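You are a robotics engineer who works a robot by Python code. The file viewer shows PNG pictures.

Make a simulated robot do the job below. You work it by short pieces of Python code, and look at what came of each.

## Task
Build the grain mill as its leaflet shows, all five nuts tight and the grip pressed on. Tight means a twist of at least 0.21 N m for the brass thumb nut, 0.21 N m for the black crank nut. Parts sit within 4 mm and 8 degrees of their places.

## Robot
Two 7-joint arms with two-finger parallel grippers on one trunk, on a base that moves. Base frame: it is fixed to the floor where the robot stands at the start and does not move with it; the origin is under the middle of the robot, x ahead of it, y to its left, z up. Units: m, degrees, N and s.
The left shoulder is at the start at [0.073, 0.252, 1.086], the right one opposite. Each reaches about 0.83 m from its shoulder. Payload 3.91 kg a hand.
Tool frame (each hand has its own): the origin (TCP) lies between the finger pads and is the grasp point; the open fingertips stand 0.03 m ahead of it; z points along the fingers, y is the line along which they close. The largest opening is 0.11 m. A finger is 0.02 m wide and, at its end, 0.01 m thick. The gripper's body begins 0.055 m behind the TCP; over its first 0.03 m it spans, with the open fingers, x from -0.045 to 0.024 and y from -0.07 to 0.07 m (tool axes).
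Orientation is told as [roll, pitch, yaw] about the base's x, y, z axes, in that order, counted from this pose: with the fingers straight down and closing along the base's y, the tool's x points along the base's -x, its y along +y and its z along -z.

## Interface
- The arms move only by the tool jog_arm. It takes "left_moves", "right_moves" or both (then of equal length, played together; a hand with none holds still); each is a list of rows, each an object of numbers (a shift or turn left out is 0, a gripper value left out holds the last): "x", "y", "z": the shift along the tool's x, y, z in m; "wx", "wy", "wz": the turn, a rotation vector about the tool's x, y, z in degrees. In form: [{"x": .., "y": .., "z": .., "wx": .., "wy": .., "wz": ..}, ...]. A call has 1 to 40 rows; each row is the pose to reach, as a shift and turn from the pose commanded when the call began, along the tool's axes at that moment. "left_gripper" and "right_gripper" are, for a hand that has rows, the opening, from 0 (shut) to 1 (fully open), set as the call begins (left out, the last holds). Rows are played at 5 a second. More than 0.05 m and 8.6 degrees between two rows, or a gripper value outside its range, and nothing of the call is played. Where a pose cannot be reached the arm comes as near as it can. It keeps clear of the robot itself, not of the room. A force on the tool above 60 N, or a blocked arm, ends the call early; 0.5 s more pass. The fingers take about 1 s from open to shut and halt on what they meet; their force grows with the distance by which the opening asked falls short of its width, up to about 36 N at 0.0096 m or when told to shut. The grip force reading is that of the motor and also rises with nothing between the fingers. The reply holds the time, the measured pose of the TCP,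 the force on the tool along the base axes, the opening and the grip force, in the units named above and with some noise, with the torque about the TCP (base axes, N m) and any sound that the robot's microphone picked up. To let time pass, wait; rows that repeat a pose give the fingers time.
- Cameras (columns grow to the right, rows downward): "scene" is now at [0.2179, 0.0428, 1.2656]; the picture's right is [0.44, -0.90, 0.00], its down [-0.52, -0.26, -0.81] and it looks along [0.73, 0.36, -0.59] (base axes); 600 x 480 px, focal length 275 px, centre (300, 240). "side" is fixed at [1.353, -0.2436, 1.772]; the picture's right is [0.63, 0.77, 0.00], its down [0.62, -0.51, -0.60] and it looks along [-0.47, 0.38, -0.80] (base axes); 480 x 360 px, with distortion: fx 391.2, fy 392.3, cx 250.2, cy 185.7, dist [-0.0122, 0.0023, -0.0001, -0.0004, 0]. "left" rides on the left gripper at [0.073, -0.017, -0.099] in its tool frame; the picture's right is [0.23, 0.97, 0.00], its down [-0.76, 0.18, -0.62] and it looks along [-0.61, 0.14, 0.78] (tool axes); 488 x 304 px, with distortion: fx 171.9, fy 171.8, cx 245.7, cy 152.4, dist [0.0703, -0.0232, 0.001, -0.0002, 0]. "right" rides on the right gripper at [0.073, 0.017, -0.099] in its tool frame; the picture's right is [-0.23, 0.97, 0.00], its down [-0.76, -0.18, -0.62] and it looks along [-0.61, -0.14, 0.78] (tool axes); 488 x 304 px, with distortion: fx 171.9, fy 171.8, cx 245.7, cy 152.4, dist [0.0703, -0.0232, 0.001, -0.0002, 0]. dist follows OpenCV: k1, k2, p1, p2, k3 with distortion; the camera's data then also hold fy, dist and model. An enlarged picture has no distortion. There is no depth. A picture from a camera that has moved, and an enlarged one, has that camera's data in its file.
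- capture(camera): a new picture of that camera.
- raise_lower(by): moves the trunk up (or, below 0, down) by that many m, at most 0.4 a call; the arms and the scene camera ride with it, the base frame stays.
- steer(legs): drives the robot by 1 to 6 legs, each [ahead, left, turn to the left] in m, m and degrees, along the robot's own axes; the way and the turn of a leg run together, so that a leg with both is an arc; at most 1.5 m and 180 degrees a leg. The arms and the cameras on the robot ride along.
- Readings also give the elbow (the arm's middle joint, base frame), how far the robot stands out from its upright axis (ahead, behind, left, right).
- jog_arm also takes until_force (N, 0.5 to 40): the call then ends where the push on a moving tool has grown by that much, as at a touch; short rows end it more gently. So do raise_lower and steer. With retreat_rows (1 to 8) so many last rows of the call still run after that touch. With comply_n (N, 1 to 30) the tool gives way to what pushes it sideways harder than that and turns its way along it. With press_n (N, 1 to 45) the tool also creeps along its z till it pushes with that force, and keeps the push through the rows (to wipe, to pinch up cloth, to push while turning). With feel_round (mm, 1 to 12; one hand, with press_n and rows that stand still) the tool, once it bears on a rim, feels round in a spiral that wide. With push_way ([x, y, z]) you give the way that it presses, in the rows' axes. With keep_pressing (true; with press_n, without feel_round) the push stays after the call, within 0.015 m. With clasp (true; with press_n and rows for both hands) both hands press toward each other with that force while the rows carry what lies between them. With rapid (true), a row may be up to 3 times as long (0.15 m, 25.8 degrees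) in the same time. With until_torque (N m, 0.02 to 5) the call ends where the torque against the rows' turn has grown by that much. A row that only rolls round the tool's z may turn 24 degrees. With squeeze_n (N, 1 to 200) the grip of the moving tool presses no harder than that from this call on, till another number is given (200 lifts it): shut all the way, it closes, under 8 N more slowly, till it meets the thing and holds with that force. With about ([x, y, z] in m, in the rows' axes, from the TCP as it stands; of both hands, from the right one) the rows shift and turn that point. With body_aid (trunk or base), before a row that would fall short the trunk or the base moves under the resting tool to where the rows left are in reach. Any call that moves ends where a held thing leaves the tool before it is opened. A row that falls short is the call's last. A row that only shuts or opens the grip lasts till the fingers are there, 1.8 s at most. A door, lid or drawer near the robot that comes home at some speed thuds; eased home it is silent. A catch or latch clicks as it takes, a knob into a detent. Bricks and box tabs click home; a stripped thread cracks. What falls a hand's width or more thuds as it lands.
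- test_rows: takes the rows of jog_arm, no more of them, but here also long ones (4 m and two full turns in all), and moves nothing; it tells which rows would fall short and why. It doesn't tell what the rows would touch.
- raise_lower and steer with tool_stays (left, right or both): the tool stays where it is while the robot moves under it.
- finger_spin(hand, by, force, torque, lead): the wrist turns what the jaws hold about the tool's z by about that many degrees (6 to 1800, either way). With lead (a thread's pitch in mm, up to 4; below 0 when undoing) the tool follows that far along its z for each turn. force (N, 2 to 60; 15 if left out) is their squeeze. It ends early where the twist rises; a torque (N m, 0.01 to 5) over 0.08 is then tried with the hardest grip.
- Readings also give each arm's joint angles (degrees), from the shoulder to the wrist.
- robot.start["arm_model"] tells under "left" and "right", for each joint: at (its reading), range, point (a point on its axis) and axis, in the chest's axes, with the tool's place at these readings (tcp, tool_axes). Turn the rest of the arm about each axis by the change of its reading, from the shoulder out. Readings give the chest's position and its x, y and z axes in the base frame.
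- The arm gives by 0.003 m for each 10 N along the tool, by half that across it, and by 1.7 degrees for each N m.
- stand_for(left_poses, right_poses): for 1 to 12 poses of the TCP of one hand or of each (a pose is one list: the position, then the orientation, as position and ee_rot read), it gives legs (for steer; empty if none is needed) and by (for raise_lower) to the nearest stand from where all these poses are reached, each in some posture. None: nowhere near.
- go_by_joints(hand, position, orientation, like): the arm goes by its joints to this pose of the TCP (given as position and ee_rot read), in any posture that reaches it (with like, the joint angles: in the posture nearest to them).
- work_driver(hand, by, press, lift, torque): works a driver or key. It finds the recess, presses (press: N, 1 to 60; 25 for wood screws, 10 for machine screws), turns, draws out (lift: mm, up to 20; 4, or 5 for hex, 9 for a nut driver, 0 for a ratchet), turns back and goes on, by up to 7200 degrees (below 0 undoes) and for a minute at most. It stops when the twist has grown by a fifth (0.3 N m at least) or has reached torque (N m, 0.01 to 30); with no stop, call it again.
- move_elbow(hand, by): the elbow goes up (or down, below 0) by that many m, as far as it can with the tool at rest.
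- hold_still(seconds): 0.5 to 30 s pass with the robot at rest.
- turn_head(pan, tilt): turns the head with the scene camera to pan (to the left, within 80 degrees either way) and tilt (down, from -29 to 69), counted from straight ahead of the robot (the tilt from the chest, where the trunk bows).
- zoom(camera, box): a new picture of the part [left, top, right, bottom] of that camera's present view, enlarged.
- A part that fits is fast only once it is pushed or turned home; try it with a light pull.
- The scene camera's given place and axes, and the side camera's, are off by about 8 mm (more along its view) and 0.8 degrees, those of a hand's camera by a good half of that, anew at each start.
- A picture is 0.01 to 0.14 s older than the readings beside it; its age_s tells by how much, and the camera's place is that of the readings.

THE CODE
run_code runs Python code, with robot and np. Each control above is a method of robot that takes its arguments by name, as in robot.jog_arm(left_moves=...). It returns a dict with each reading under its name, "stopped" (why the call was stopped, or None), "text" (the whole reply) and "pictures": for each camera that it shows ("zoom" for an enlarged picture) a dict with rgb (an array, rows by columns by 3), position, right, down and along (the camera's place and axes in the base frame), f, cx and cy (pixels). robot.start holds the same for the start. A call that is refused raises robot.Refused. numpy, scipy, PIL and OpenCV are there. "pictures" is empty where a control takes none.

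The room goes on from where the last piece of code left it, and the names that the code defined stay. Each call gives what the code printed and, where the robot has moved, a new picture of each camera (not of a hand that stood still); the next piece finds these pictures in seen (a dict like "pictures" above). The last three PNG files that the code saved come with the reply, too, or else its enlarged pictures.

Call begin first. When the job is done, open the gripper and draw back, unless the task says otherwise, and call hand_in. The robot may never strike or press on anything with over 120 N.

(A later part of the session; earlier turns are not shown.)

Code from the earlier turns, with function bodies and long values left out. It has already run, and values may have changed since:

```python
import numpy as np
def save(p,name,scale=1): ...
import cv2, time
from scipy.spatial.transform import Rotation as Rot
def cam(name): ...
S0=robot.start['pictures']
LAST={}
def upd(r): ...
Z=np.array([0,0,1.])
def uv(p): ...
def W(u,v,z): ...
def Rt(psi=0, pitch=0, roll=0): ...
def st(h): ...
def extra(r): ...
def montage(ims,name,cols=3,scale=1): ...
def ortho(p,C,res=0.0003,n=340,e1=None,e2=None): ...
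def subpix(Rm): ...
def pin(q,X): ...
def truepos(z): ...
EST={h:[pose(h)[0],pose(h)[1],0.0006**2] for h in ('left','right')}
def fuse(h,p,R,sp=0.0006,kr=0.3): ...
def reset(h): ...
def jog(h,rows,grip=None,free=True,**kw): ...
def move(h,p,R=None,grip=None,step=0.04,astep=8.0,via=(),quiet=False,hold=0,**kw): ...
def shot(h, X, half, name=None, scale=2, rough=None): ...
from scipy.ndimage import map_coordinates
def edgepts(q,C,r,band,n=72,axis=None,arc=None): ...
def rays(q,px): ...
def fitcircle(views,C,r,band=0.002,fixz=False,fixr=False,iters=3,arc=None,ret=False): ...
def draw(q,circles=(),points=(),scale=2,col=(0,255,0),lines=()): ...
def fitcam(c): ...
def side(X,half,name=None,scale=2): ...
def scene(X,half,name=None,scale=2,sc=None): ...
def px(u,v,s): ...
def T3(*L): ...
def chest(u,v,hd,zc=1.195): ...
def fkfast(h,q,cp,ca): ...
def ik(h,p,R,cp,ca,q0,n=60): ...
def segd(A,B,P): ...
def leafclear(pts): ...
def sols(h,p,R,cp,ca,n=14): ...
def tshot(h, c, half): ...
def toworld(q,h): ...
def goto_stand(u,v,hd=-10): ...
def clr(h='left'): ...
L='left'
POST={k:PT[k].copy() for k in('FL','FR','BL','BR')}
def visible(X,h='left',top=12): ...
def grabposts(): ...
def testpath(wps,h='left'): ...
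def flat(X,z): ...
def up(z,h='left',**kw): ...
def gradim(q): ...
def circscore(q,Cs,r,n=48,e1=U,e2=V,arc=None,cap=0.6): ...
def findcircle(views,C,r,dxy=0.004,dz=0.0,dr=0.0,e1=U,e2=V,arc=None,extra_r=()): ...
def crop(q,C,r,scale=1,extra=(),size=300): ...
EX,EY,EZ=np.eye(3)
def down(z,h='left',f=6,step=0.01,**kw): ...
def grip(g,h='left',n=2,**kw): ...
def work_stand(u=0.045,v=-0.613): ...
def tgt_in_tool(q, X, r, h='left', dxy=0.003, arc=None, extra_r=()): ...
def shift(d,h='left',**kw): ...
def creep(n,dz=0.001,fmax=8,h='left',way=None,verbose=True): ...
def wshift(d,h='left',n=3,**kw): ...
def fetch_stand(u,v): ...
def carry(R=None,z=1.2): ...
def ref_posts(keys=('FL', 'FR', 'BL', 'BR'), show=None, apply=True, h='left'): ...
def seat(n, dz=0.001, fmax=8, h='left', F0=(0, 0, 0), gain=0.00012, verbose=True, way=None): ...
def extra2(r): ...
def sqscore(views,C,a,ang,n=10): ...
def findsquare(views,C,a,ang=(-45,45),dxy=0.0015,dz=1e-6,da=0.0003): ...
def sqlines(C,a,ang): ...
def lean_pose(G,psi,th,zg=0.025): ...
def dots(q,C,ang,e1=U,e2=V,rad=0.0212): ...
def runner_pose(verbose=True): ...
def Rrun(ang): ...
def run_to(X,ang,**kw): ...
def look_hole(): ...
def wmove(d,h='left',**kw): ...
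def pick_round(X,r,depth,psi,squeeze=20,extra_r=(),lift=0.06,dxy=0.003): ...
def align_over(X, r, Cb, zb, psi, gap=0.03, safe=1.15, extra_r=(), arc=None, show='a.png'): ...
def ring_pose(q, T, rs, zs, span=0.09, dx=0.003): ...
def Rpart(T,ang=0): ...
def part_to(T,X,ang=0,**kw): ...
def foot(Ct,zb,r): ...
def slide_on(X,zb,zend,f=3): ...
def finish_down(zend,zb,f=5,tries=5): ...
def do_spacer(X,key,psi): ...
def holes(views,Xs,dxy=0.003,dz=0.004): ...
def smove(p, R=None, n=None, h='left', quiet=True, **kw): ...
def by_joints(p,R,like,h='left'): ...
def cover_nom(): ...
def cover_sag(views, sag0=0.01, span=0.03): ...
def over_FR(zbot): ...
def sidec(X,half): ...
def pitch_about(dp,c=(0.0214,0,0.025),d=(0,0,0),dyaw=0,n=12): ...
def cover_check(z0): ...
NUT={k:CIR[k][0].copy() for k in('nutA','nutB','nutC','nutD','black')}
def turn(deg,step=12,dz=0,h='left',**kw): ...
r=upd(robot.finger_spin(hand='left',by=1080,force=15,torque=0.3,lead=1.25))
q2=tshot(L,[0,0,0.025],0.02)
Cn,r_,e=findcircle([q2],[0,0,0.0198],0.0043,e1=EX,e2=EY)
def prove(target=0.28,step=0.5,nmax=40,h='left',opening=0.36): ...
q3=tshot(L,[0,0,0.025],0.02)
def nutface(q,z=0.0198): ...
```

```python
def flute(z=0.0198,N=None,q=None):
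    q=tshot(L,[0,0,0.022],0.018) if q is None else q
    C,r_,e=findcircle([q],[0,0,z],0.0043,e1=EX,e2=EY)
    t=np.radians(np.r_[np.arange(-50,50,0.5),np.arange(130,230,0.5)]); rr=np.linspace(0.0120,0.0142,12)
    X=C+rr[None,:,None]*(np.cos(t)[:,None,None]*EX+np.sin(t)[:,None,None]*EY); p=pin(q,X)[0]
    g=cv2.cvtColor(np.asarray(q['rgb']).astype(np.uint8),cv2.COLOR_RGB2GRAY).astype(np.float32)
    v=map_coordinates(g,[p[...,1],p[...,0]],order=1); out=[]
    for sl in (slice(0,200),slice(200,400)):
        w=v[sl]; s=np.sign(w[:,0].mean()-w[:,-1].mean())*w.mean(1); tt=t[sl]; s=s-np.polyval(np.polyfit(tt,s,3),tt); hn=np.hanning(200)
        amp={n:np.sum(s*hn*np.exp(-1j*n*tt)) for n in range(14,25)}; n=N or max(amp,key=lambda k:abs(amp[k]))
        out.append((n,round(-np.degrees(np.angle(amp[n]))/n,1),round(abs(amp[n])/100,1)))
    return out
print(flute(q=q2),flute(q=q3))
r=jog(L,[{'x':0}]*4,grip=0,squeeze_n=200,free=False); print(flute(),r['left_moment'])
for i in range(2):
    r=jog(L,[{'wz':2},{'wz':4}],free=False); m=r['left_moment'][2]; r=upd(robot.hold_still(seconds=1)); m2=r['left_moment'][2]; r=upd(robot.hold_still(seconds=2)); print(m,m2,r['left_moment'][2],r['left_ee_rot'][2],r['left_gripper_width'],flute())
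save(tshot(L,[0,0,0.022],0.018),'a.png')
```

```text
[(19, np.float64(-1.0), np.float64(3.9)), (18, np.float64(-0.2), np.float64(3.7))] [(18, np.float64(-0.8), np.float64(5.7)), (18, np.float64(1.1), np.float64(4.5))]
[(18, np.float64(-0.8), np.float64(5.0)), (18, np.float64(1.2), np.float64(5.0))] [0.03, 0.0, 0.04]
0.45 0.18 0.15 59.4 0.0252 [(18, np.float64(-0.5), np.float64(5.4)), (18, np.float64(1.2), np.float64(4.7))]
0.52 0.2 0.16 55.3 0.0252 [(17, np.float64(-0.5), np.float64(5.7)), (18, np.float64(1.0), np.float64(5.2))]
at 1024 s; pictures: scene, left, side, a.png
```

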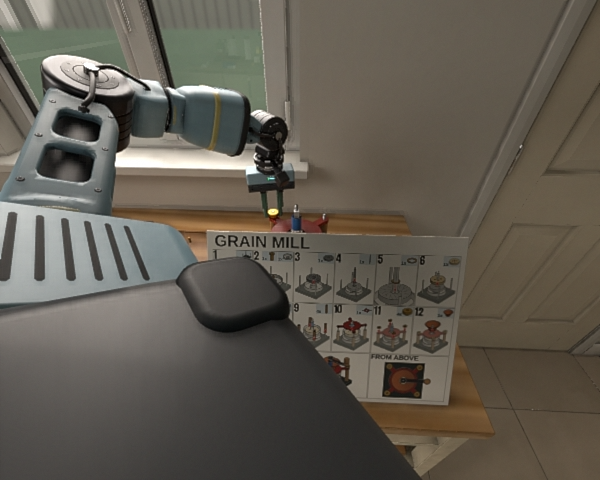

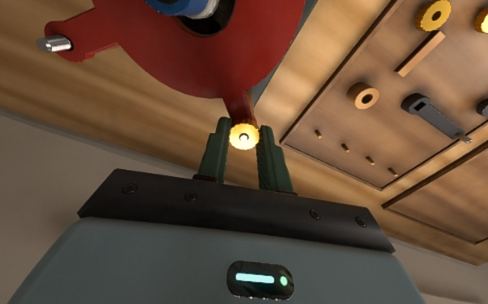

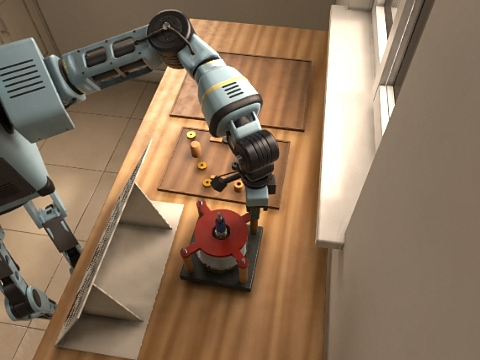

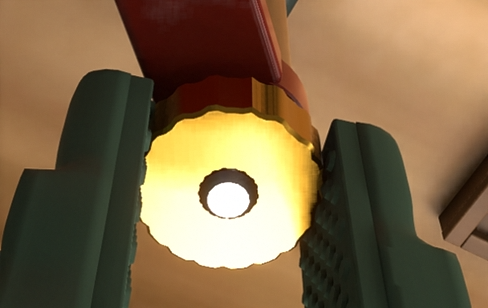

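```python
SOUNDS=[]
def upd(r):
    if 'left_position' in r: LAST.update({k:v for k,v in r.items() if k!='pictures'})
    for l in r['text'].split('\n'):
        if any(w in l.lower() for w in('sound','heard','click','crack','thud','snap','micro')): SOUNDS.append((r.get('t'),l)); print('  SOUND:',l)
    return r
r=jog(L,[{'wz':-0.3}]*2,free=False); grip(0.36,n=3)
def do_nut_place(name,key,psi_pick,psi):
    X=NUT[name]
    up(1.12,step=0.03); move(L,W(0.70,-0.47,1.12),Rt(psi_pick),grip=0.36,quiet=True)
    t=testpath([(flat(X,1.02),Rt(psi_pick)),(flat(X,0.892),Rt(psi_pick))]); print(t)
    assert t.startswith('every')
    move(L,flat(X,1.02),Rt(psi_pick),quiet=True); clr()
    Ct=pick_round(flat(X,0.8727),0.0043,0.010,psi_pick,squeeze=20,lift=0.05); clr()
    zb=Ct[2]+0.015
    up(1.05,step=0.03); move(L,W(0.70,-0.48,1.12),Rt(90),quiet=True)
    move(L,flat(POST[key],1.12),Rt(psi),quiet=True); clr()
    return Ct,zb
def do_nut_start(key,Ct,zb,psi):
    q=align_over(POST[key],0.00305,Ct,zb,psi,gap=0.028,safe=1.09,show='b.png'); clr()
    move(L,flat(EST[L][0],0.985+zb+0.004),step=0.01,until_force=3,quiet=True)
    r=wmove(-Z*0.018,step=0.0015,until_force=3,quiet=True); b=EST[L][0][2]-zb; print('nut bottom',b); clr()
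    return b
Ct,zb=do_nut_place('nutB','FR',20,180)
```

```text
left uvz [ 0.7768 -0.5709  1.0041] rpy [-0.1  0.4 13.3] F [ 0.2 -0.6  0.8] M [ 0.02 -0.01 -0.01] w 0.0395 gf 0.0
  >> left joints allow a turn about the tool's z of: [50.0, -320.0]
every row is in reach
  q [  66.  136.  -75.  127.  -74.   59. -119.] elbow [ 0.364 -0.21   1.36 ] upper 0.266 fore 0.18 chest z 1.2083
above [-0.4807  1.2549 38.9112] 1.0
round [ 0.4065  0.3472 20.3328] 1.0 [ 0.5864 -0.3646  0.893 ]
left uvz [ 0.5867 -0.3646  0.8938] rpy [ 0.   0.2 19.9] F [ 1.3 -0.2  0.1] M [-0.05  0.03 -0.01] w 0.0253 gf 17.2
  >> left joints allow a turn about the tool's z of: [60.0, -280.0]
left uvz [ 0.5868 -0.3654  0.943 ] rpy [-0.1  0.2 19.8] F [-0.3  0.4 -1.2] M [-0.    0.03 -0.01] w 0.0253 gf 17.1
  >> left joints allow a turn about the tool's z of: [60.0, -360.0]
held [ 0.3     0.3    20.3328] 1.0
  q [  64.  128.  -85.  125.  -84.   49. -113.] elbow [ 0.406 -0.215  1.334] upper 0.263 fore 0.153 chest z 1.2076
  q [ -3. 134.  12. 105. -52.  68.  72.] elbow [ 0.523 -0.433  1.411] upper 0.233 fore 0.228 chest z 1.2097
at 1046 s; pictures: scene, left, side, a.png
```

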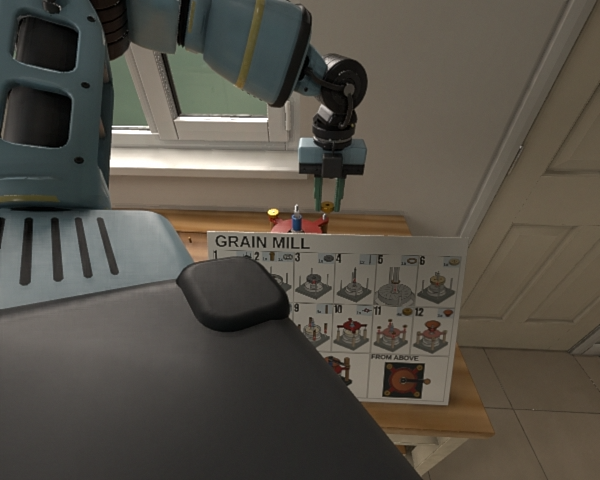

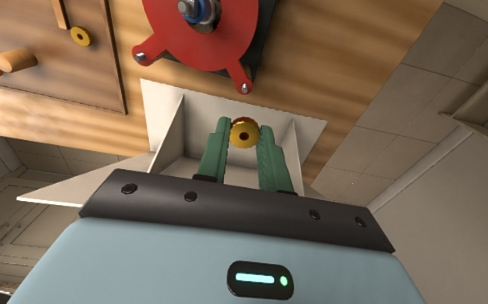

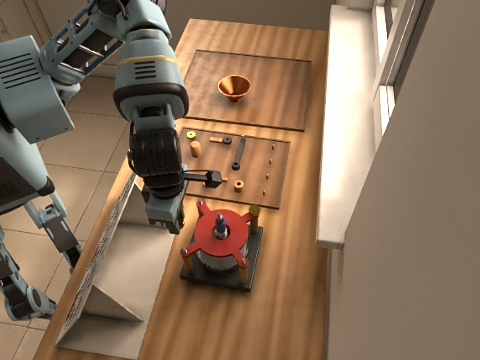

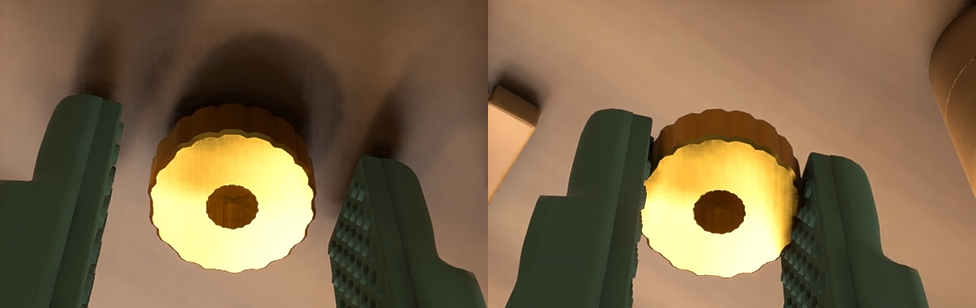

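```python
def run_nut(torque=0.35,start=110):
    seat(2,dz=0.0009,fmax=6,verbose=False)
    turn(start,step=12,free=False,until_torque=0.15)
    grip(0.34,n=3); wmove(Z*0.0005,quiet=True); turn(-start,step=20)
    q=tshot(L,[0,0,0.025],0.02); Cn,r_,e=findcircle([q],[0,0,0.0198],0.0043,e1=EX,e2=EY); print(Cn*1000,e)
    r=upd(robot.finger_spin(hand='left',by=1800,force=15,torque=torque,lead=1.0)); reset(L); st(L); extra(r); clr()
    q2=tshot(L,[0,0,0.025],0.02); montage([q,q2],'a.png',2); return r
b=do_nut_start('FR',Ct,zb,180)
if b<0.976: r=run_nut()
```

```text
target [ 0.8539  0.08   62.9949] 0.79 d [ 0.5437 -0.2344]
target [ 0.2183  0.662  62.9346] 0.78 d [-0.0888  0.3519]
  q [-11. 134.  10. 108. -57.  57.  75.] elbow [ 0.541 -0.451  1.391] upper 0.22 fore 0.17 chest z 1.2097
STOPPED: stopped in row 13 (left hand): the force on the tool changed by as much as was asked; the commanded pose now lies on the row's line, as far along as the tool got
nut bottom 0.9745672458177824
  q [-16. 134.  10. 108. -60.  52.  76.] elbow [ 0.551 -0.464  1.378] upper 0.212 fore 0.144 chest z 1.2097
left uvz [ 0.6358 -0.7022  1.0095] rpy [-0.1 -0.  70.2] F [0.7 0.3 2.3] M [0.04 0.02 0.03] w 0.0253 gf 17.3
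left uvz [ 0.6363 -0.701   1.0087] rpy [-0.1 -0.  70.2] F [-0.6  0.4 -1. ] M [-0.03 -0.   -0.02] w 0.0374 gf 0.1
  >> left joints allow a turn about the tool's z of: [140.0, -210.0]
left uvz [ 0.6361 -0.7013  1.0091] rpy [  -0.1   -0.1 -179.8] F [-0.9  0.  -0.1] M [-0.01  0.01 -0.03] w 0.0374 gf 0.0
[ 0.2  0.4 19.8] 0.96
left uvz [ 0.6349 -0.7023  1.0043] rpy [ -0.3   0.2 -50.2] F [-0.   0.3  0.4] M [-0.03 -0.   -0.02] w 0.042 gf 0.2
  >> fingers rolled: 1130.0 | strokes: 7
  q [ -24.  121.   27.  108.  -73.   65. -148.] elbow [ 0.575 -0.425  1.317] upper 0.181 fore 0.142 chest z 1.2093
at 1120 s; pictures: scene, left, side, a.png
```

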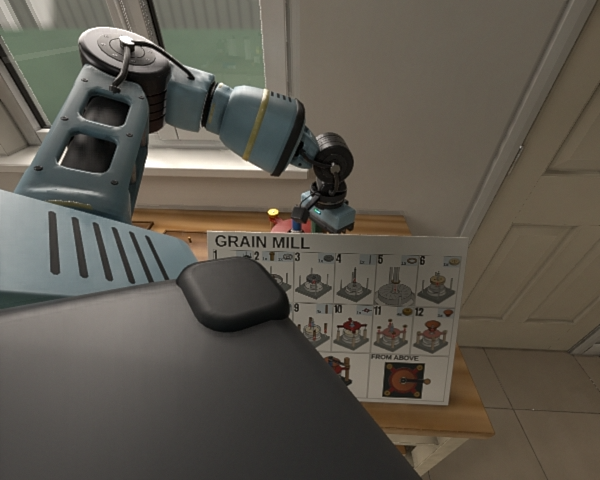

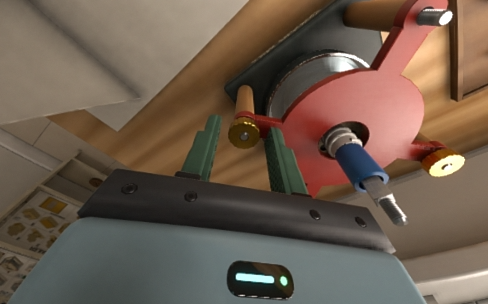

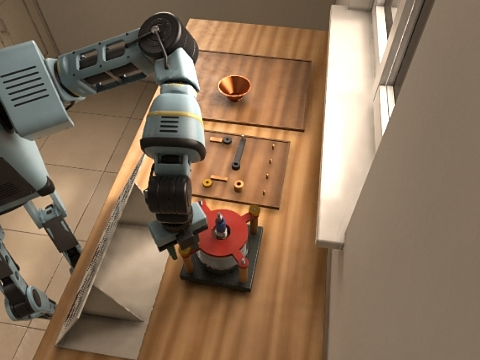

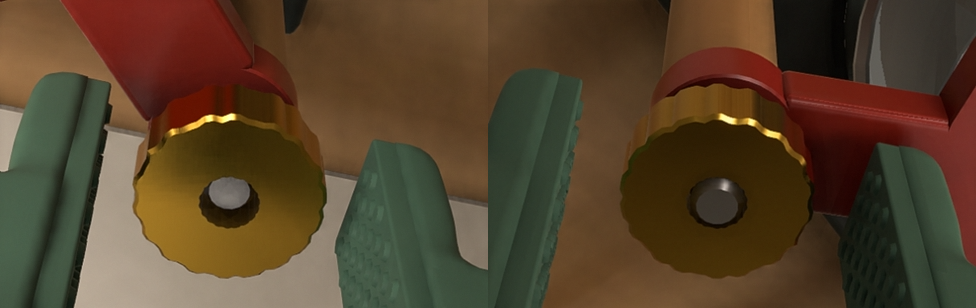

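```python
print(LAST['text'][-200:])
wmove(Z*0.06,step=0.02,quiet=True); turn(-230,step=20); wmove(-Z*0.06,step=0.01,until_force=3,quiet=True); clr()
def side_diff(box):
    a=cv2.cvtColor(np.asarray(S0['side']['rgb']).astype(np.uint8),cv2.COLOR_RGB2GRAY).astype(np.float32); b=cv2.cvtColor(np.asarray(cam('side')['rgb']).astype(np.uint8),cv2.COLOR_RGB2GRAY).astype(np.float32)
    l,t,r_,bt=box; x,y,m=subpix(cv2.matchTemplate(b[t-6:bt+6,l-6:r_+6],a[t:bt,l:r_],cv2.TM_CCOEFF_NORMED)); return round(x-6,2),round(y-6,2),round(m,2)
print('leaflet shift px',side_diff([55,290,150,352]))
def nut_offset(z=0.0198):
    q=tshot(L,[0,0,0.025],0.02); Cn,r_,e=findcircle([q],[0,0,z],0.0043,e1=EX,e2=EY); return Cn,e,q
def strokes(n,deg=150,tq=0.3,lead=1.0,opening=0.34,sq=200):
    tot=0
    for i in range(n):
        jog(L,[{'x':0}]*3,grip=0,squeeze_n=sq,free=False); y0=LAST['left_ee_rot'][2]; p0,Ra=EST[L][0].copy(),EST[L][1].copy()
        k=int(deg/3.9)+1; rows=[{'wz':deg*j/k,'z':lead*1e-3*deg*j/k/360} for j in range(1,k+1)]
        r=upd(robot.jog_arm(left_moves=rows,until_torque=tq)); d=(y0-r['left_ee_rot'][2]+20)%360-20; tot+=d
        EST[L][0]=p0+Ra@np.array([0,0,lead*1e-3*d/360]); EST[L][1]=Ra@Rot.from_rotvec([0,0,np.radians(d)]).as_matrix()
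        print('  stroke',i,round(d,1),'Mz',r['left_moment'][2],'F',np.round(uv(r['left_contact_force']),1),'w',r['left_gripper_width'],r['stopped'])
        if r['stopped']: return True,tot
        jog(L,[{'x':0}]*2,grip=opening,free=False); k=int(d/20)+1; jog(L,[{'wz':-d*j/k} for j in range(1,k+1)]+[{'wz':-d}])
    return False,tot
Cn,e,q=nut_offset(); print(Cn*1000,e); shift([Cn[0]*0.5,Cn[1],0])
print(strokes(4,deg=130,tq=0.3))
```

```text
ion: [0.4659, -0.4298, 1.2093]
chest axes: [[0.9316, -0.1521, -0.3302], [0.1611, 0.9869, 0.0], [0.3259, -0.0532, 0.9439]]
head pan, tilt: [55.1, 40.0]
stops so far: 1
fingers rolled: 1130.0
strokes: 7
left uvz [ 0.6371 -0.7017  1.0648] rpy [  0.2  -0.3 179.7] F [-0.2  0.4 -0.2] M [ 0.    0.   -0.03] w 0.042 gf 0.0
  q [-16. 134.   9. 108. -59.  51.  75.] elbow [ 0.552 -0.467  1.375] upper 0.209 fore 0.142 chest z 1.2073
leaflet shift px (np.float32(0.06), np.float32(-0.17), 0.95)
[ 0.8  0.2 19.8] 0.91
  stroke 0 129.8 Mz 0.08 F [-3.3 -1.4 -0.4] w 0.027 None
  stroke 1 128.4 Mz -0.13 F [ 0.2 -1.1  0.1] w 0.0251 stopped in row 34 (left hand): the torque grew by the amount asked; the commanded pose is now the measured one
(True, 258.2)
at 1148 s; pictures: scene, left, side, 1167_zoom.png
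```

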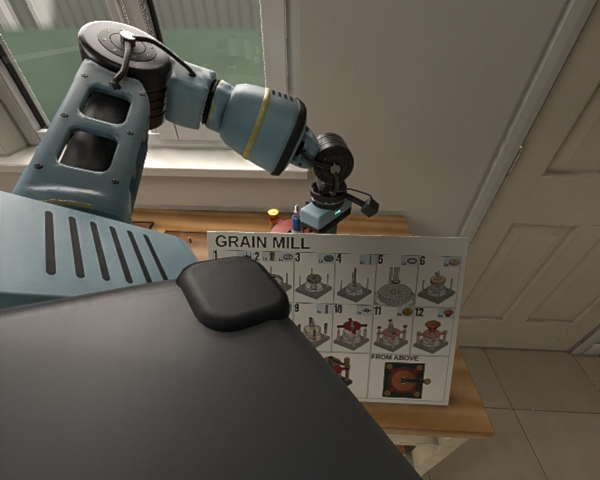

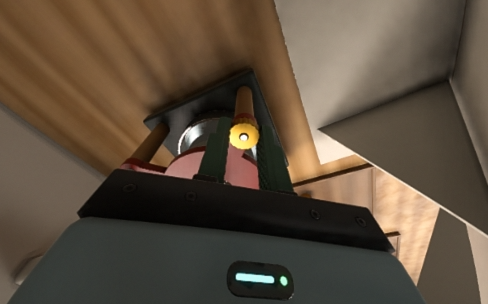

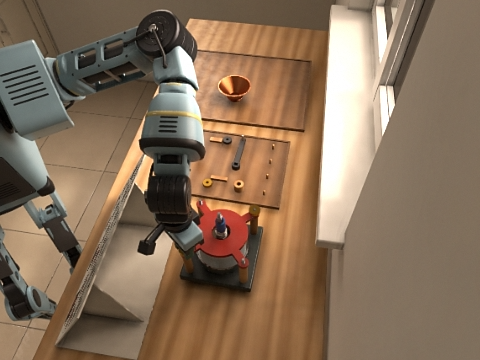

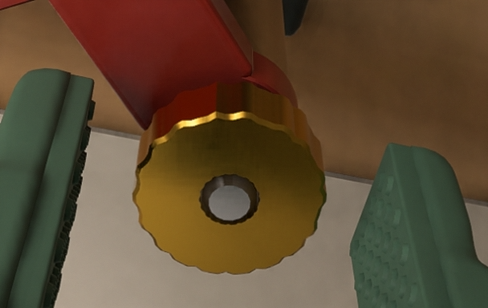

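```python
def nudge(deg=4,h='left'):
    r=jog(h,[{'wz':deg/2},{'wz':deg}],free=False); m=r[h+'_moment'][2]; r=upd(robot.hold_still(seconds=0.5)); print('  nudge Mz',m,'then',r[h+'_moment'][2],'F',np.round(uv(r[h+'_contact_force']),1)); return m
print(flute(N=18))
m=nudge(); print(flute(N=18))
m=nudge(); print(flute(N=18))
```

```text
[(18, np.float64(-9.6), np.float64(3.1)), (18, np.float64(-8.2), np.float64(6.2))]
  nudge Mz 0.32 then 0.18 F [-0.3  1.3  0.2]
[(18, np.float64(-9.9), np.float64(3.3)), (18, np.float64(-8.2), np.float64(4.5))]
  nudge Mz 0.31 then 0.14 F [-0.6 -0.2  0.2]
[(18, np.float64(9.7), np.float64(3.8)), (18, np.float64(-7.2), np.float64(5.0))]
at 1150 s; pictures: scene, left, side, 1176_zoom.png, 1179_zoom.png, 1182_zoom.png
```

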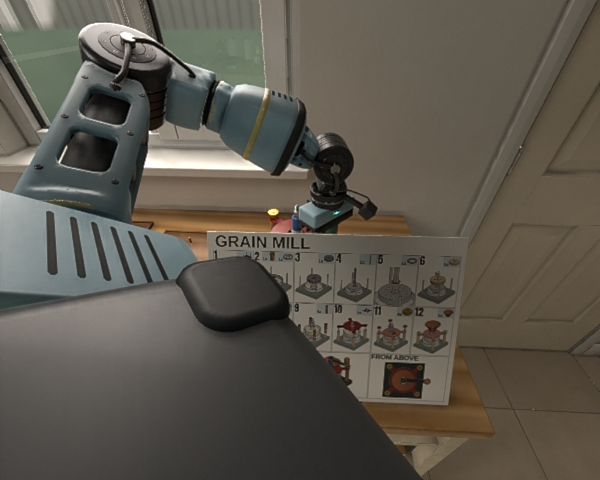

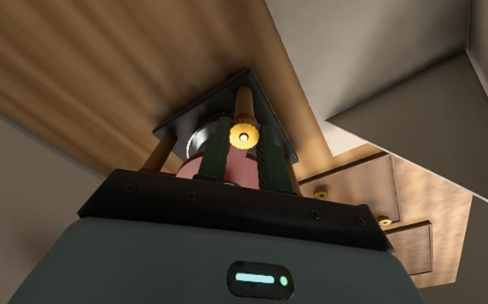

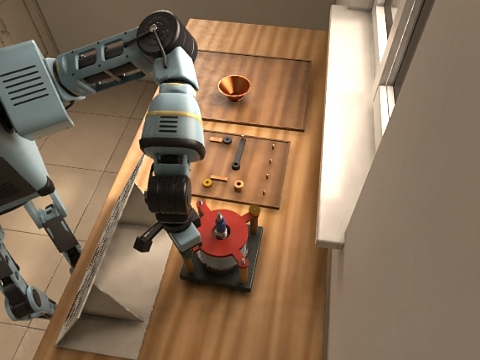

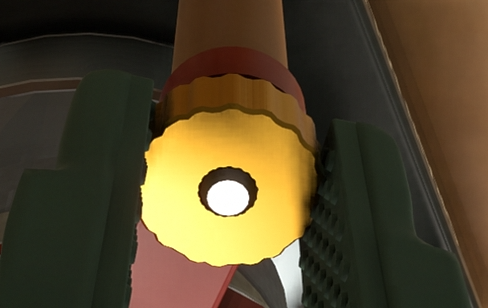

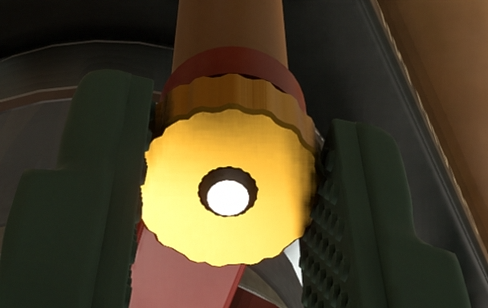

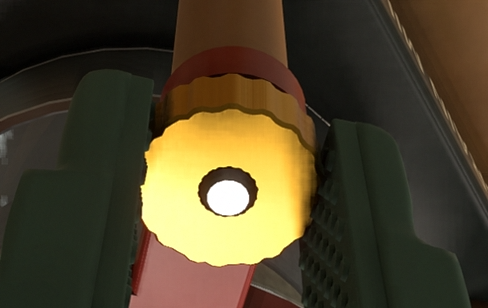

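```python
def tighten(target=0.39,nmax=8):
    ms=[]
    for i in range(nmax):
        ms.append(nudge())
        if ms[-1]>=target+0.04 or (len(ms)>1 and np.mean(ms[-2:])>=target): break
    jog(L,[{'wz':-0.2}]*2,free=False); grip(0.36,n=3); return ms
print(tighten())
up(1.12,step=0.02); move(L,W(0.68,-0.55,1.13),Rt(60),quiet=True)
Ct,zb=do_nut_place('nutC','BR',20,180)
```

```text
nudge Mz 0.35 then 0.21 F [-0.1  0.1 -0.5]
  nudge Mz 0.33 then 0.2 F [-0.6  0.  -1. ]
  nudge Mz 0.28 then 0.17 F [0.2 1.1 2.9]
  nudge Mz 0.37 then 0.16 F [ 0.   0.  -0.5]
  nudge Mz 0.36 then 0.27 F [-0.4  0.3 -0.2]
  nudge Mz 0.38 then 0.14 F [-0.5 -0.2 -0.7]
  nudge Mz 0.31 then 0.24 F [-2.3  0.1 -0.2]
  nudge Mz 0.43 then 0.2 F [-0.4  0.3 -0.4]
left uvz [ 0.6357 -0.7018  1.0042] rpy [ 0.   0.4 11.8] F [0.4 0.6 0.2] M [0.01 0.01 0.03] w 0.0399 gf 0.1
  >> left joints allow a turn about the tool's z of: [90.0, -270.0]
[0.35, 0.33, 0.28, 0.37, 0.36, 0.38, 0.31, 0.43]
every row is in reach
  q [ -45.   59.   78.  124.  -95.  106. -105.] elbow [ 0.423 -0.201  1.129] upper 0.232 fore 0.153 chest z 1.2032
above [ 0.1974  0.6863 37.4578] 1.0
round [ 0.223   0.0299 20.    ] 1.0 [ 0.6169 -0.4258  0.8927]
left uvz [ 0.6163 -0.4261  0.8928] rpy [ 0.1  0.  19.9] F [-0.7 -0.2 -0.1] M [-0.01 -0.    0.04] w 0.0255 gf 18.0
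  >> left joints allow a turn about the tool's z of: [60.0, -290.0]
left uvz [ 0.6164 -0.4255  0.9429] rpy [ 0.1 -0.1 19.9] F [-0.7  0.2 -1.2] M [ 0.04 -0.01  0.01] w 0.0255 gf 17.2
  >> left joints allow a turn about the tool's z of: [60.0, -280.0]
held [ 0.2  0.2 20. ] 1.0
  q [ -48.   57.   66.  123. -102.   93. -106.] elbow [ 0.411 -0.195  1.126] upper 0.236 fore 0.125 chest z 1.2031
  q [-45. 120.  70.  69. -79.  97.  59.] elbow [ 0.593 -0.457  1.269] upper 0.141 fore 0.178 chest z 1.2031
at 1184 s; pictures: scene, left, side, a.png
```

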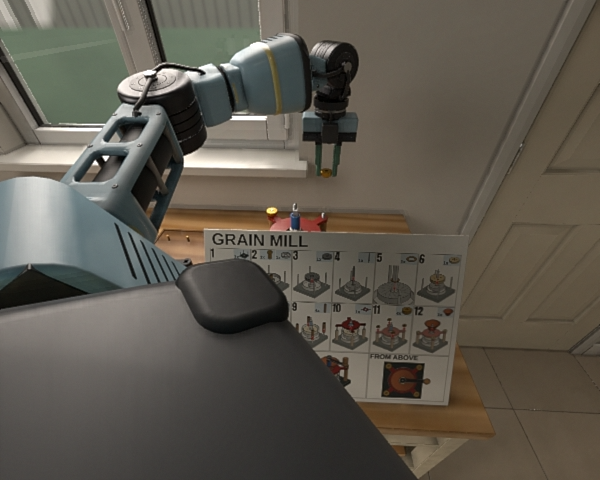

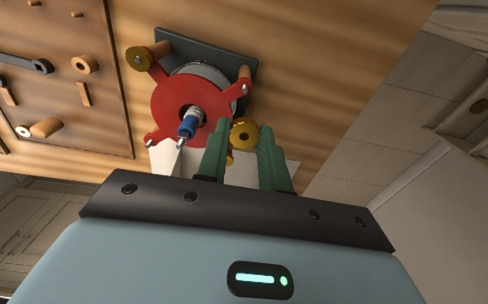

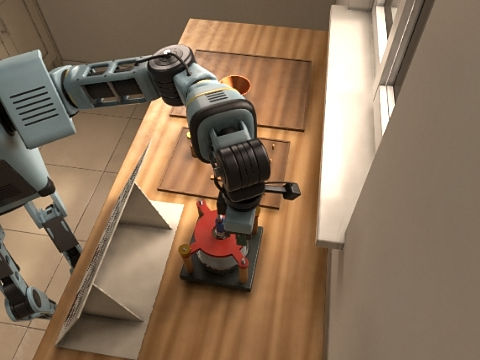

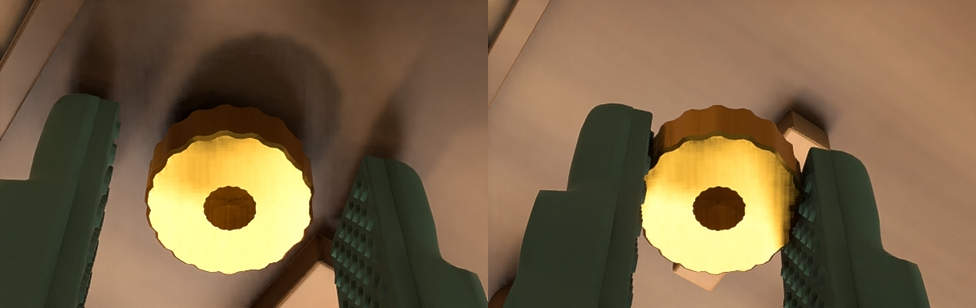

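```python
r=upd(robot.move_elbow(hand='left',by=0.08)); reset(L); clr()
b=do_nut_start('BR',Ct,zb,180)
assert b<0.976
seat(2,dz=0.0009,fmax=6,verbose=False)
turn(120,step=12,free=False,until_torque=0.15)
def regrip_back(d,opening=0.34):
    jog(L,[{'x':0}]*2,grip=opening,free=False); k=int(d/20)+1; jog(L,[{'wz':-d*j/k} for j in range(1,k+1)]+[{'wz':-d}])
regrip_back(120); wmove(Z*0.0005,quiet=True)
def fast_strokes(n,deg=150,lead=1.0):
    tot=0
    for i in range(n):
        jog(L,[{'x':0}]*3,grip=0,squeeze_n=15,free=False); y0=LAST['left_ee_rot'][2]; p0,Ra=EST[L][0].copy(),EST[L][1].copy()
        k=int(deg/12)+1; rows=[{'wz':deg*j/k,'z':lead*1e-3*deg*j/k/360} for j in range(1,k+1)]
        r=upd(robot.jog_arm(left_moves=rows,until_torque=0.15)); d=(y0-r['left_ee_rot'][2]+20)%360-20; tot+=d
        EST[L][0]=p0+Ra@np.array([0,0,lead*1e-3*d/360]); EST[L][1]=Ra@Rot.from_rotvec([0,0,np.radians(d)]).as_matrix()
        print('  stroke',i,round(d,1),'Mz',r['left_moment'][2],'F',np.round(uv(r['left_contact_force']),1),r['left_gripper_width'],'STOP' if r['stopped'] else '')
        regrip_back(d)
        if r['stopped']: break
    return tot
tot=120+fast_strokes(7,160); print(tot); clr()
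Cn,e,q=nut_offset(); print(Cn*1000,e); save(q,'a.png')
```

```text
q [-23. 132.  26.  69. -53.  80.  52.] elbow [ 0.566 -0.478  1.347] upper 0.189 fore 0.24 chest z 1.2028
target [-0.6829 -1.2176 62.7794] 0.86 d [-0.7985 -1.393 ]
target [ 0.516   0.1359 62.2698] 0.93 d [ 0.4311 -0.0187]
  q [-28. 130.  24.  74. -54.  70.  54.] elbow [ 0.577 -0.482  1.324] upper 0.175 fore 0.216 chest z 1.2028
STOPPED: stopped in row 13 (left hand): the force on the tool changed by as much as was asked; the commanded pose now lies on the row's line, as far along as the tool got
nut bottom 0.9747999816170769
  q [-32. 130.  24.  74. -55.  65.  54.] elbow [ 0.582 -0.487  1.31 ] upper 0.165 fore 0.201 chest z 1.2027
left uvz [ 0.7713 -0.7058  1.0093] rpy [-0.1 -0.3 60.2] F [0.6 1.  2.1] M [ 0.05 -0.   -0.02] w 0.0255 gf 17.7
  stroke 0 159.9 Mz 0.05 F [0.4 1.1 2. ] 0.0254 
  stroke 1 160.1 Mz -0.01 F [-0.9 -0.4 -0.4] 0.0272 
  stroke 2 160.0 Mz 0.08 F [ 1.4 -0.3  0.4] 0.0254 
  stroke 3 160.4 Mz -0.04 F [ 0.1 -0.2  0.5] 0.0255 
  stroke 4 160.2 Mz -0.04 F [-0.5  0.8 -0.7] 0.0273 
  stroke 5 159.9 Mz 0.06 F [-0.  -0.5 -0.3] 0.0257 
  stroke 6 160.4 Mz 0.0 F [-0.6  0.4 -0.6] 0.0275 
1240.9
  q [-33. 130.  24.  74. -56.  65.  56.] elbow [ 0.584 -0.487  1.305] upper 0.161 fore 0.197 chest z 1.2005
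[ 0.   0.6 19.8] 1.0
at 1255 s; pictures: scene, left, side, a.png
```

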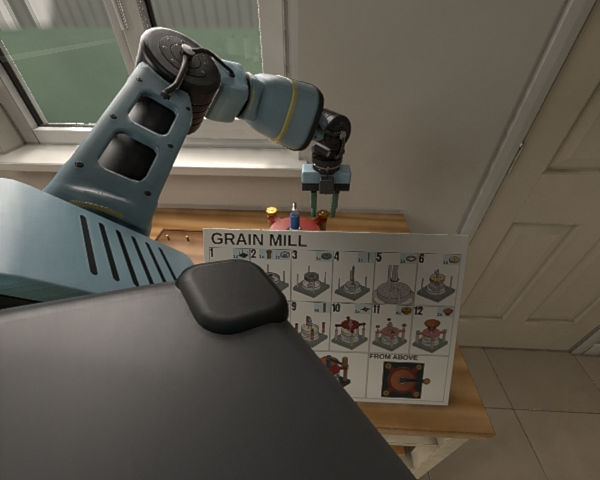

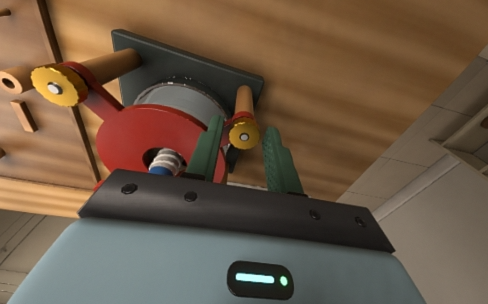

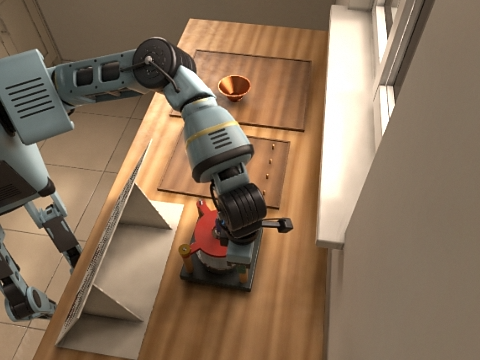

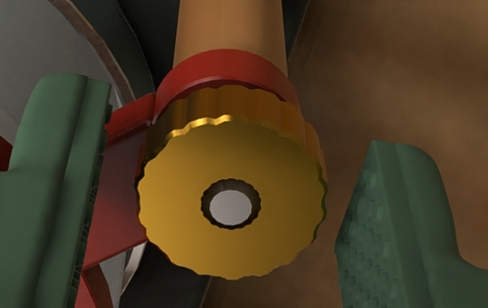

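```python
shift([0,0.0004,0])
def ramp(n,a0,stop=0.33,step=8):
    jog(L,[{'x':0}]*3,grip=0,squeeze_n=200,free=False); a=a0; out=[]
    for i in range(n):
        r=jog(L,[{'wz':step*j/4,'z':1e-3*step*j/4/360} for j in range(1,5)],free=False); a+=step; md=r['left_moment'][2]
        rs=[upd(robot.hold_still(seconds=0.5))['left_moment'][2] for k in range(3)]
        out.append((a,md,rs,LAST['left_contact_force'][2],LAST['left_gripper_width']))
        if len(out)>1 and (out[-1][1]+out[-2][1])/2>stop: break
    for o in out: print('  ',*o)
    return a
a3=ramp(26,1241)
```

```text
1249 0.04 [-0.03, 0.0, -0.01] -0.1 0.0251
   1257 0.02 [-0.04, 0.02, 0.03] 0.1 0.0251
   1265 0.04 [0.02, 0.0, 0.01] -0.1 0.0251
   1273 0.0 [-0.01, -0.04, 0.0] -0.5 0.0251
   1281 0.01 [-0.02, -0.03, -0.01] -0.8 0.0251
   1289 0.04 [0.0, 0.0, 0.02] -0.3 0.0251
   1297 0.02 [0.02, -0.02, -0.02] -0.4 0.0251
   1305 0.04 [0.02, 0.02, 0.0] 0.4 0.0251
   1313 0.07 [0.03, 0.04, 0.02] 0.9 0.0251
   1321 -0.02 [-0.02, -0.01, -0.02] -2.8 0.0251
   1329 0.02 [0.01, -0.02, 0.03] -2.9 0.0251
   1337 0.02 [-0.01, 0.02, 0.03] -2.4 0.0251
   1345 0.0 [0.02, -0.04, 0.01] -2.5 0.0251
   1353 0.01 [-0.01, -0.01, 0.02] -2.6 0.0251
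   1361 0.04 [0.03, 0.05, 0.0] -2.5 0.0251
   1369 0.03 [-0.02, -0.01, -0.02] -3.2 0.0251
   1377 0.02 [0.06, 0.01, 0.03] -0.7 0.0251
   1385 0.02 [0.02, 0.02, 0.01] -0.1 0.0251
   1393 0.01 [-0.02, 0.0, -0.01] 1.0 0.0251
   1401 0.05 [0.0, 0.02, 0.01] -0.5 0.0251
   1409 0.08 [-0.03, -0.01, 0.0] 0.1 0.0251
   1417 0.03 [-0.01, -0.03, -0.01] 0.3 0.0251
   1425 0.01 [0.01, 0.02, 0.0] -0.2 0.0251
   1433 0.03 [0.01, -0.03, 0.0] 0.7 0.0251
   1441 0.02 [0.03, 0.02, 0.05] 0.0 0.0251
   1449 0.01 [-0.01, 0.0, -0.02] -0.2 0.0251
at 1324 s; pictures: scene, left, side
```

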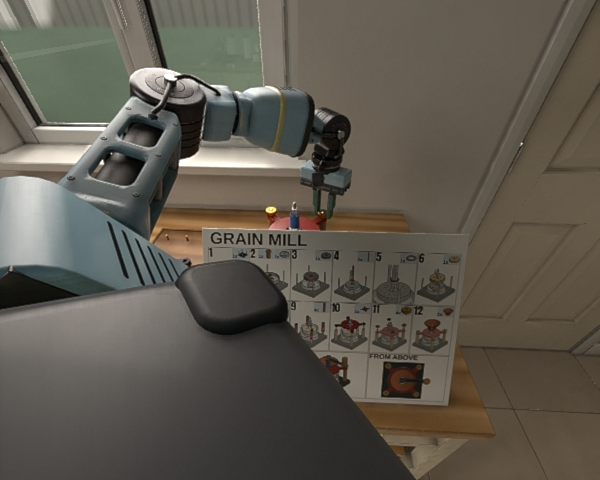

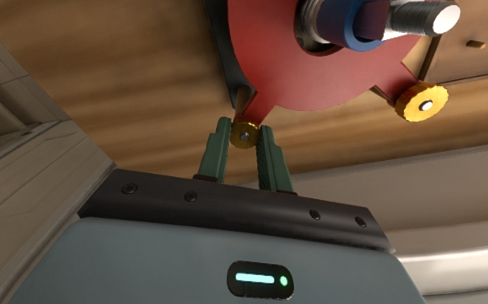

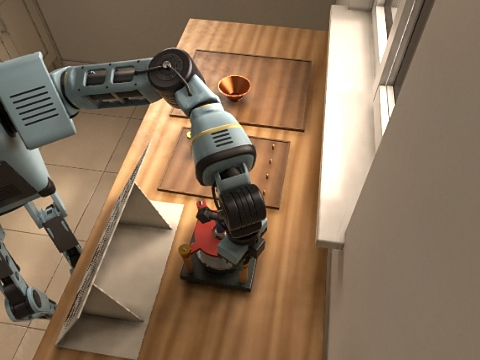

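```python
regrip_back(208)
a3=ramp(26,a3,step=6)
```

```text
1455 0.03 [-0.02, 0.01, 0.0] 0.7 0.0268
   1461 0.06 [0.03, 0.03, 0.03] 0.4 0.0268
   1467 0.04 [0.01, 0.01, 0.02] 0.4 0.0268
   1473 0.01 [0.05, 0.06, 0.02] 0.2 0.0268
   1479 0.05 [0.02, 0.01, 0.05] -1.1 0.0268
   1485 0.07 [0.05, 0.04, 0.03] 0.1 0.0268
   1491 0.08 [0.08, 0.05, 0.07] 0.1 0.0268
   1497 0.11 [0.0, 0.08, 0.06] -0.2 0.0268
   1503 0.17 [0.08, 0.06, 0.05] 0.8 0.0268
   1509 0.16 [0.08, 0.07, 0.08] 0.5 0.0268
   1515 0.25 [0.12, 0.08, 0.09] 0.7 0.0268
   1521 0.27 [0.16, 0.08, 0.05] 0.3 0.0268
   1527 0.26 [0.15, 0.08, 0.09] -3.3 0.0268
   1533 0.26 [0.13, 0.1, 0.07] 0.9 0.0268
   1539 0.19 [0.15, 0.09, 0.09] 0.1 0.0269
   1545 0.14 [0.1, 0.1, 0.05] 0.6 0.0266
   1551 0.05 [-0.02, -0.02, -0.02] -0.7 0.0262
   1557 -0.1 [-0.11, -0.12, -0.1] 0.0 0.0254
   1563 0.16 [0.09, 0.09, 0.1] 2.0 0.025
   1569 0.27 [0.15, 0.08, 0.07] 0.5 0.025
   1575 0.31 [0.17, 0.11, 0.14] 2.6 0.0252
   1581 0.36 [0.22, 0.17, 0.13] -0.1 0.0252
at 1386 s; pictures: scene, left, side
```

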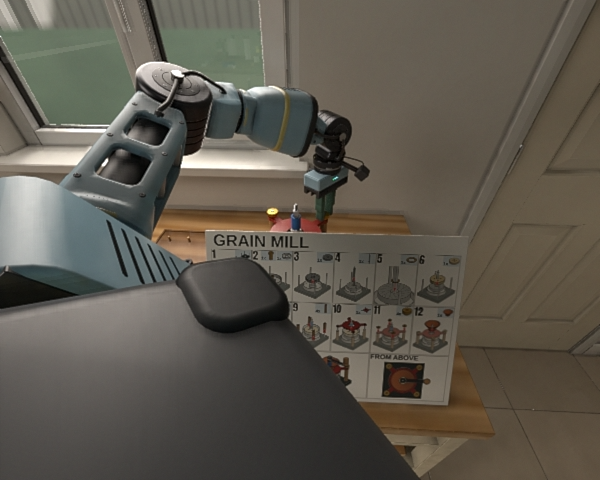

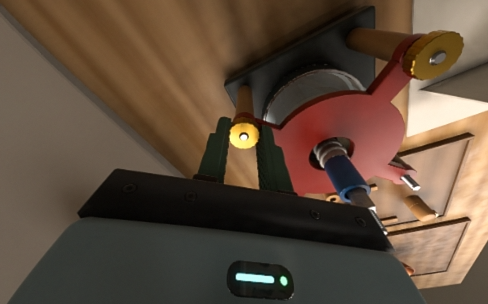

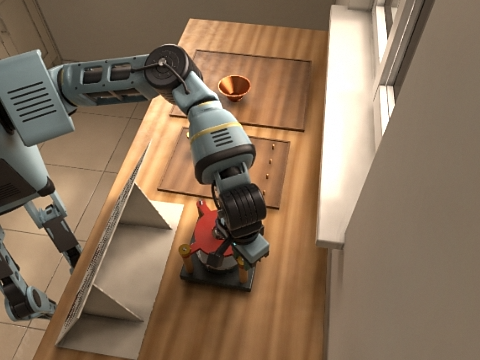

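```python
import inspect
ms=tighten(0.39,nmax=5); print(ms, SOUNDS)
up(1.08); clr()
```

```text
  nudge Mz 0.39 then 0.17 F [ 0.7 -3.1  1.7]
  nudge Mz 0.35 then 0.18 F [-0.6 -1.1  0.1]
  nudge Mz 0.33 then 0.17 F [-2.5  0.4 -1. ]
  nudge Mz 0.35 then 0.17 F [-0.3 -1.1  0.1]
  nudge Mz 0.38 then 0.21 F [-0.2  0.3 -0.1]
left uvz [ 0.7718 -0.7057  1.0028] rpy [ 0.1  0.  29.5] F [-1.3  0.8  1.1] M [-0.02 -0.02 -0.01] w 0.0389 gf 0.1
  >> left joints allow a turn about the tool's z of: [80.0, -280.0]
[0.39, 0.35, 0.33, 0.35, 0.38] []
  q [-34. 124.  43.  72. -66.  82. -93.] elbow [ 0.585 -0.462  1.301] upper 0.162 fore 0.203 chest z 1.2051
at 1395 s; pictures: scene, left, side
```

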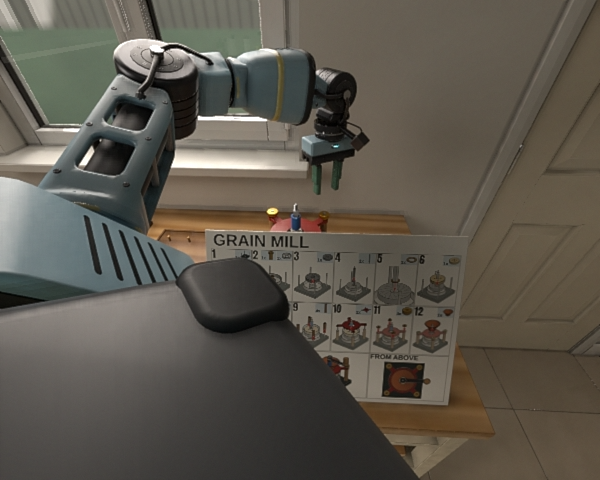

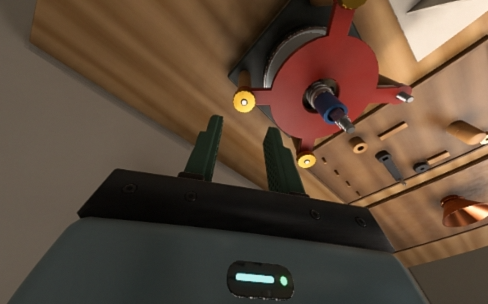

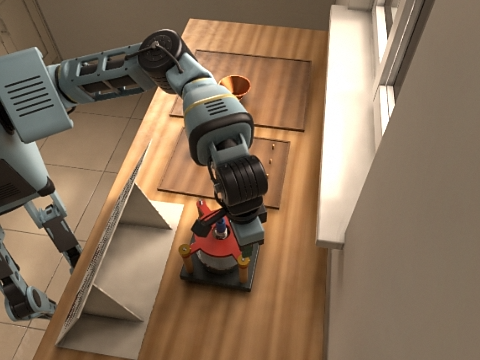

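```python
print(uv(EST[L][0]), LAST['left_ee_rot'])
move(L,flat(EST[L][0],1.02),step=0.02,quiet=True,until_force=4)
move(L,flat(EST[L][0],1.004),step=0.005,quiet=True,until_force=4,hold=1)
q0=tshot(L,[0,0,0.022],0.018); print('open',flute(q=q0))
grip(0,squeeze_n=200,n=4)
q1=tshot(L,[0,0,0.022],0.018); print('gripped',flute(q=q1))
montage([q0,q1],'a.png',2)
```

```text
[ 0.7712 -0.7054  1.0802] [0.1, 0.0, 71.5]
open [(18, np.float64(-0.4), np.float64(5.9)), (18, np.float64(0.8), np.float64(4.6))]
left uvz [ 0.7722 -0.7051  1.0027] rpy [ 0.1  0.  29.5] F [ 1.4 -1.1 -0.4] M [-0.05 -0.02 -0.01] w 0.0253 gf 35.5
  >> left joints allow a turn about the tool's z of: [80.0, -280.0]
gripped [(18, np.float64(-0.8), np.float64(5.0)), (18, np.float64(1.4), np.float64(4.7))]
at 1400 s; pictures: scene, left, side, a.png
```

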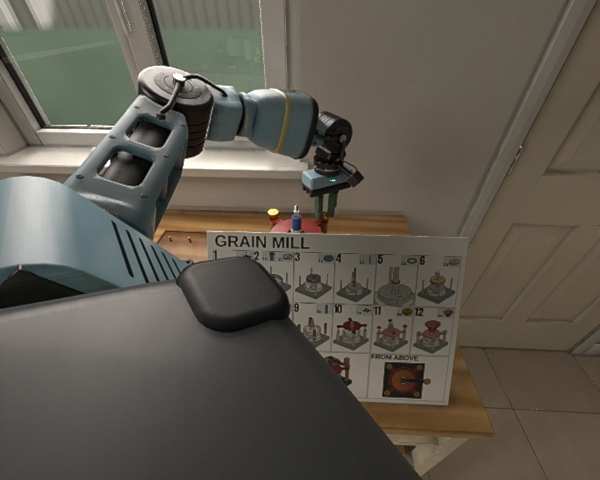

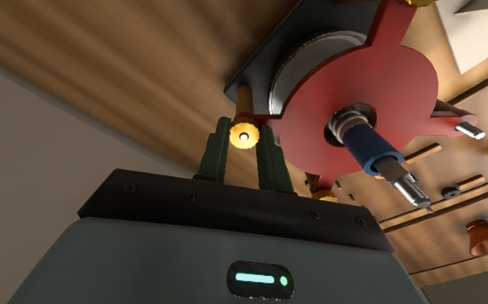

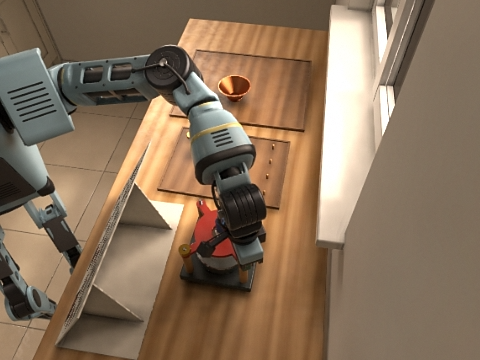

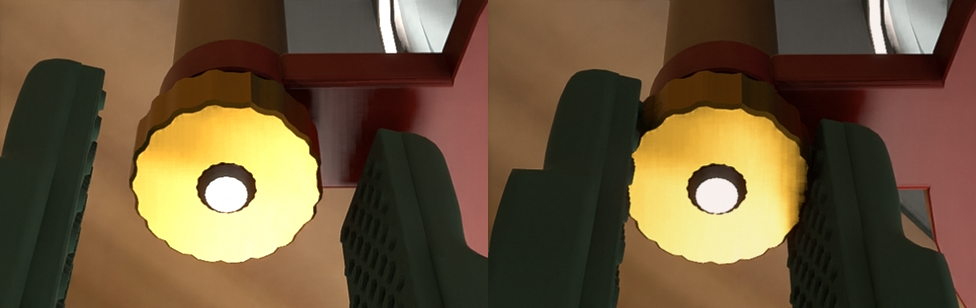

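```python
for i in range(4):
    m=nudge(3); print(LAST['left_gripper_width'],flute(N=18))
    if m>0.45: break
jog(L,[{'wz':-0.2}]*2,free=False); grip(0.36,n=3); print('open',flute(N=18))
```

```text
nudge Mz 0.23 then 0.17 F [-2.  -0.4 -3.2]
0.0253 [(18, np.float64(-0.7), np.float64(5.5)), (18, np.float64(1.4), np.float64(5.0))]
  nudge Mz 0.44 then 0.23 F [-2.5  0.2 -2.7]
0.0253 [(18, np.float64(-0.8), np.float64(4.6)), (18, np.float64(1.3), np.float64(4.2))]
  nudge Mz 0.42 then 0.22 F [-1.   0.4 -3. ]
0.0253 [(18, np.float64(-1.2), np.float64(5.5)), (18, np.float64(1.0), np.float64(4.4))]
  nudge Mz 0.41 then 0.23 F [-1.4 -0.1 -3.6]
0.0253 [(18, np.float64(-0.7), np.float64(4.7)), (18, np.float64(1.1), np.float64(4.1))]
left uvz [ 0.7723 -0.7063  1.0043] rpy [ 0.1  0.  17.7] F [0.  0.6 0.1] M [-0.06  0.01  0.03] w 0.0389 gf 0.0
  >> left joints allow a turn about the tool's z of: [70.0, -290.0]
open [(18, np.float64(-1.1), np.float64(6.1)), (18, np.float64(0.9), np.float64(4.1))]
at 1407 s; pictures: scene, left, side, 1492_zoom.png, 1495_zoom.png, 1498_zoom.png
```

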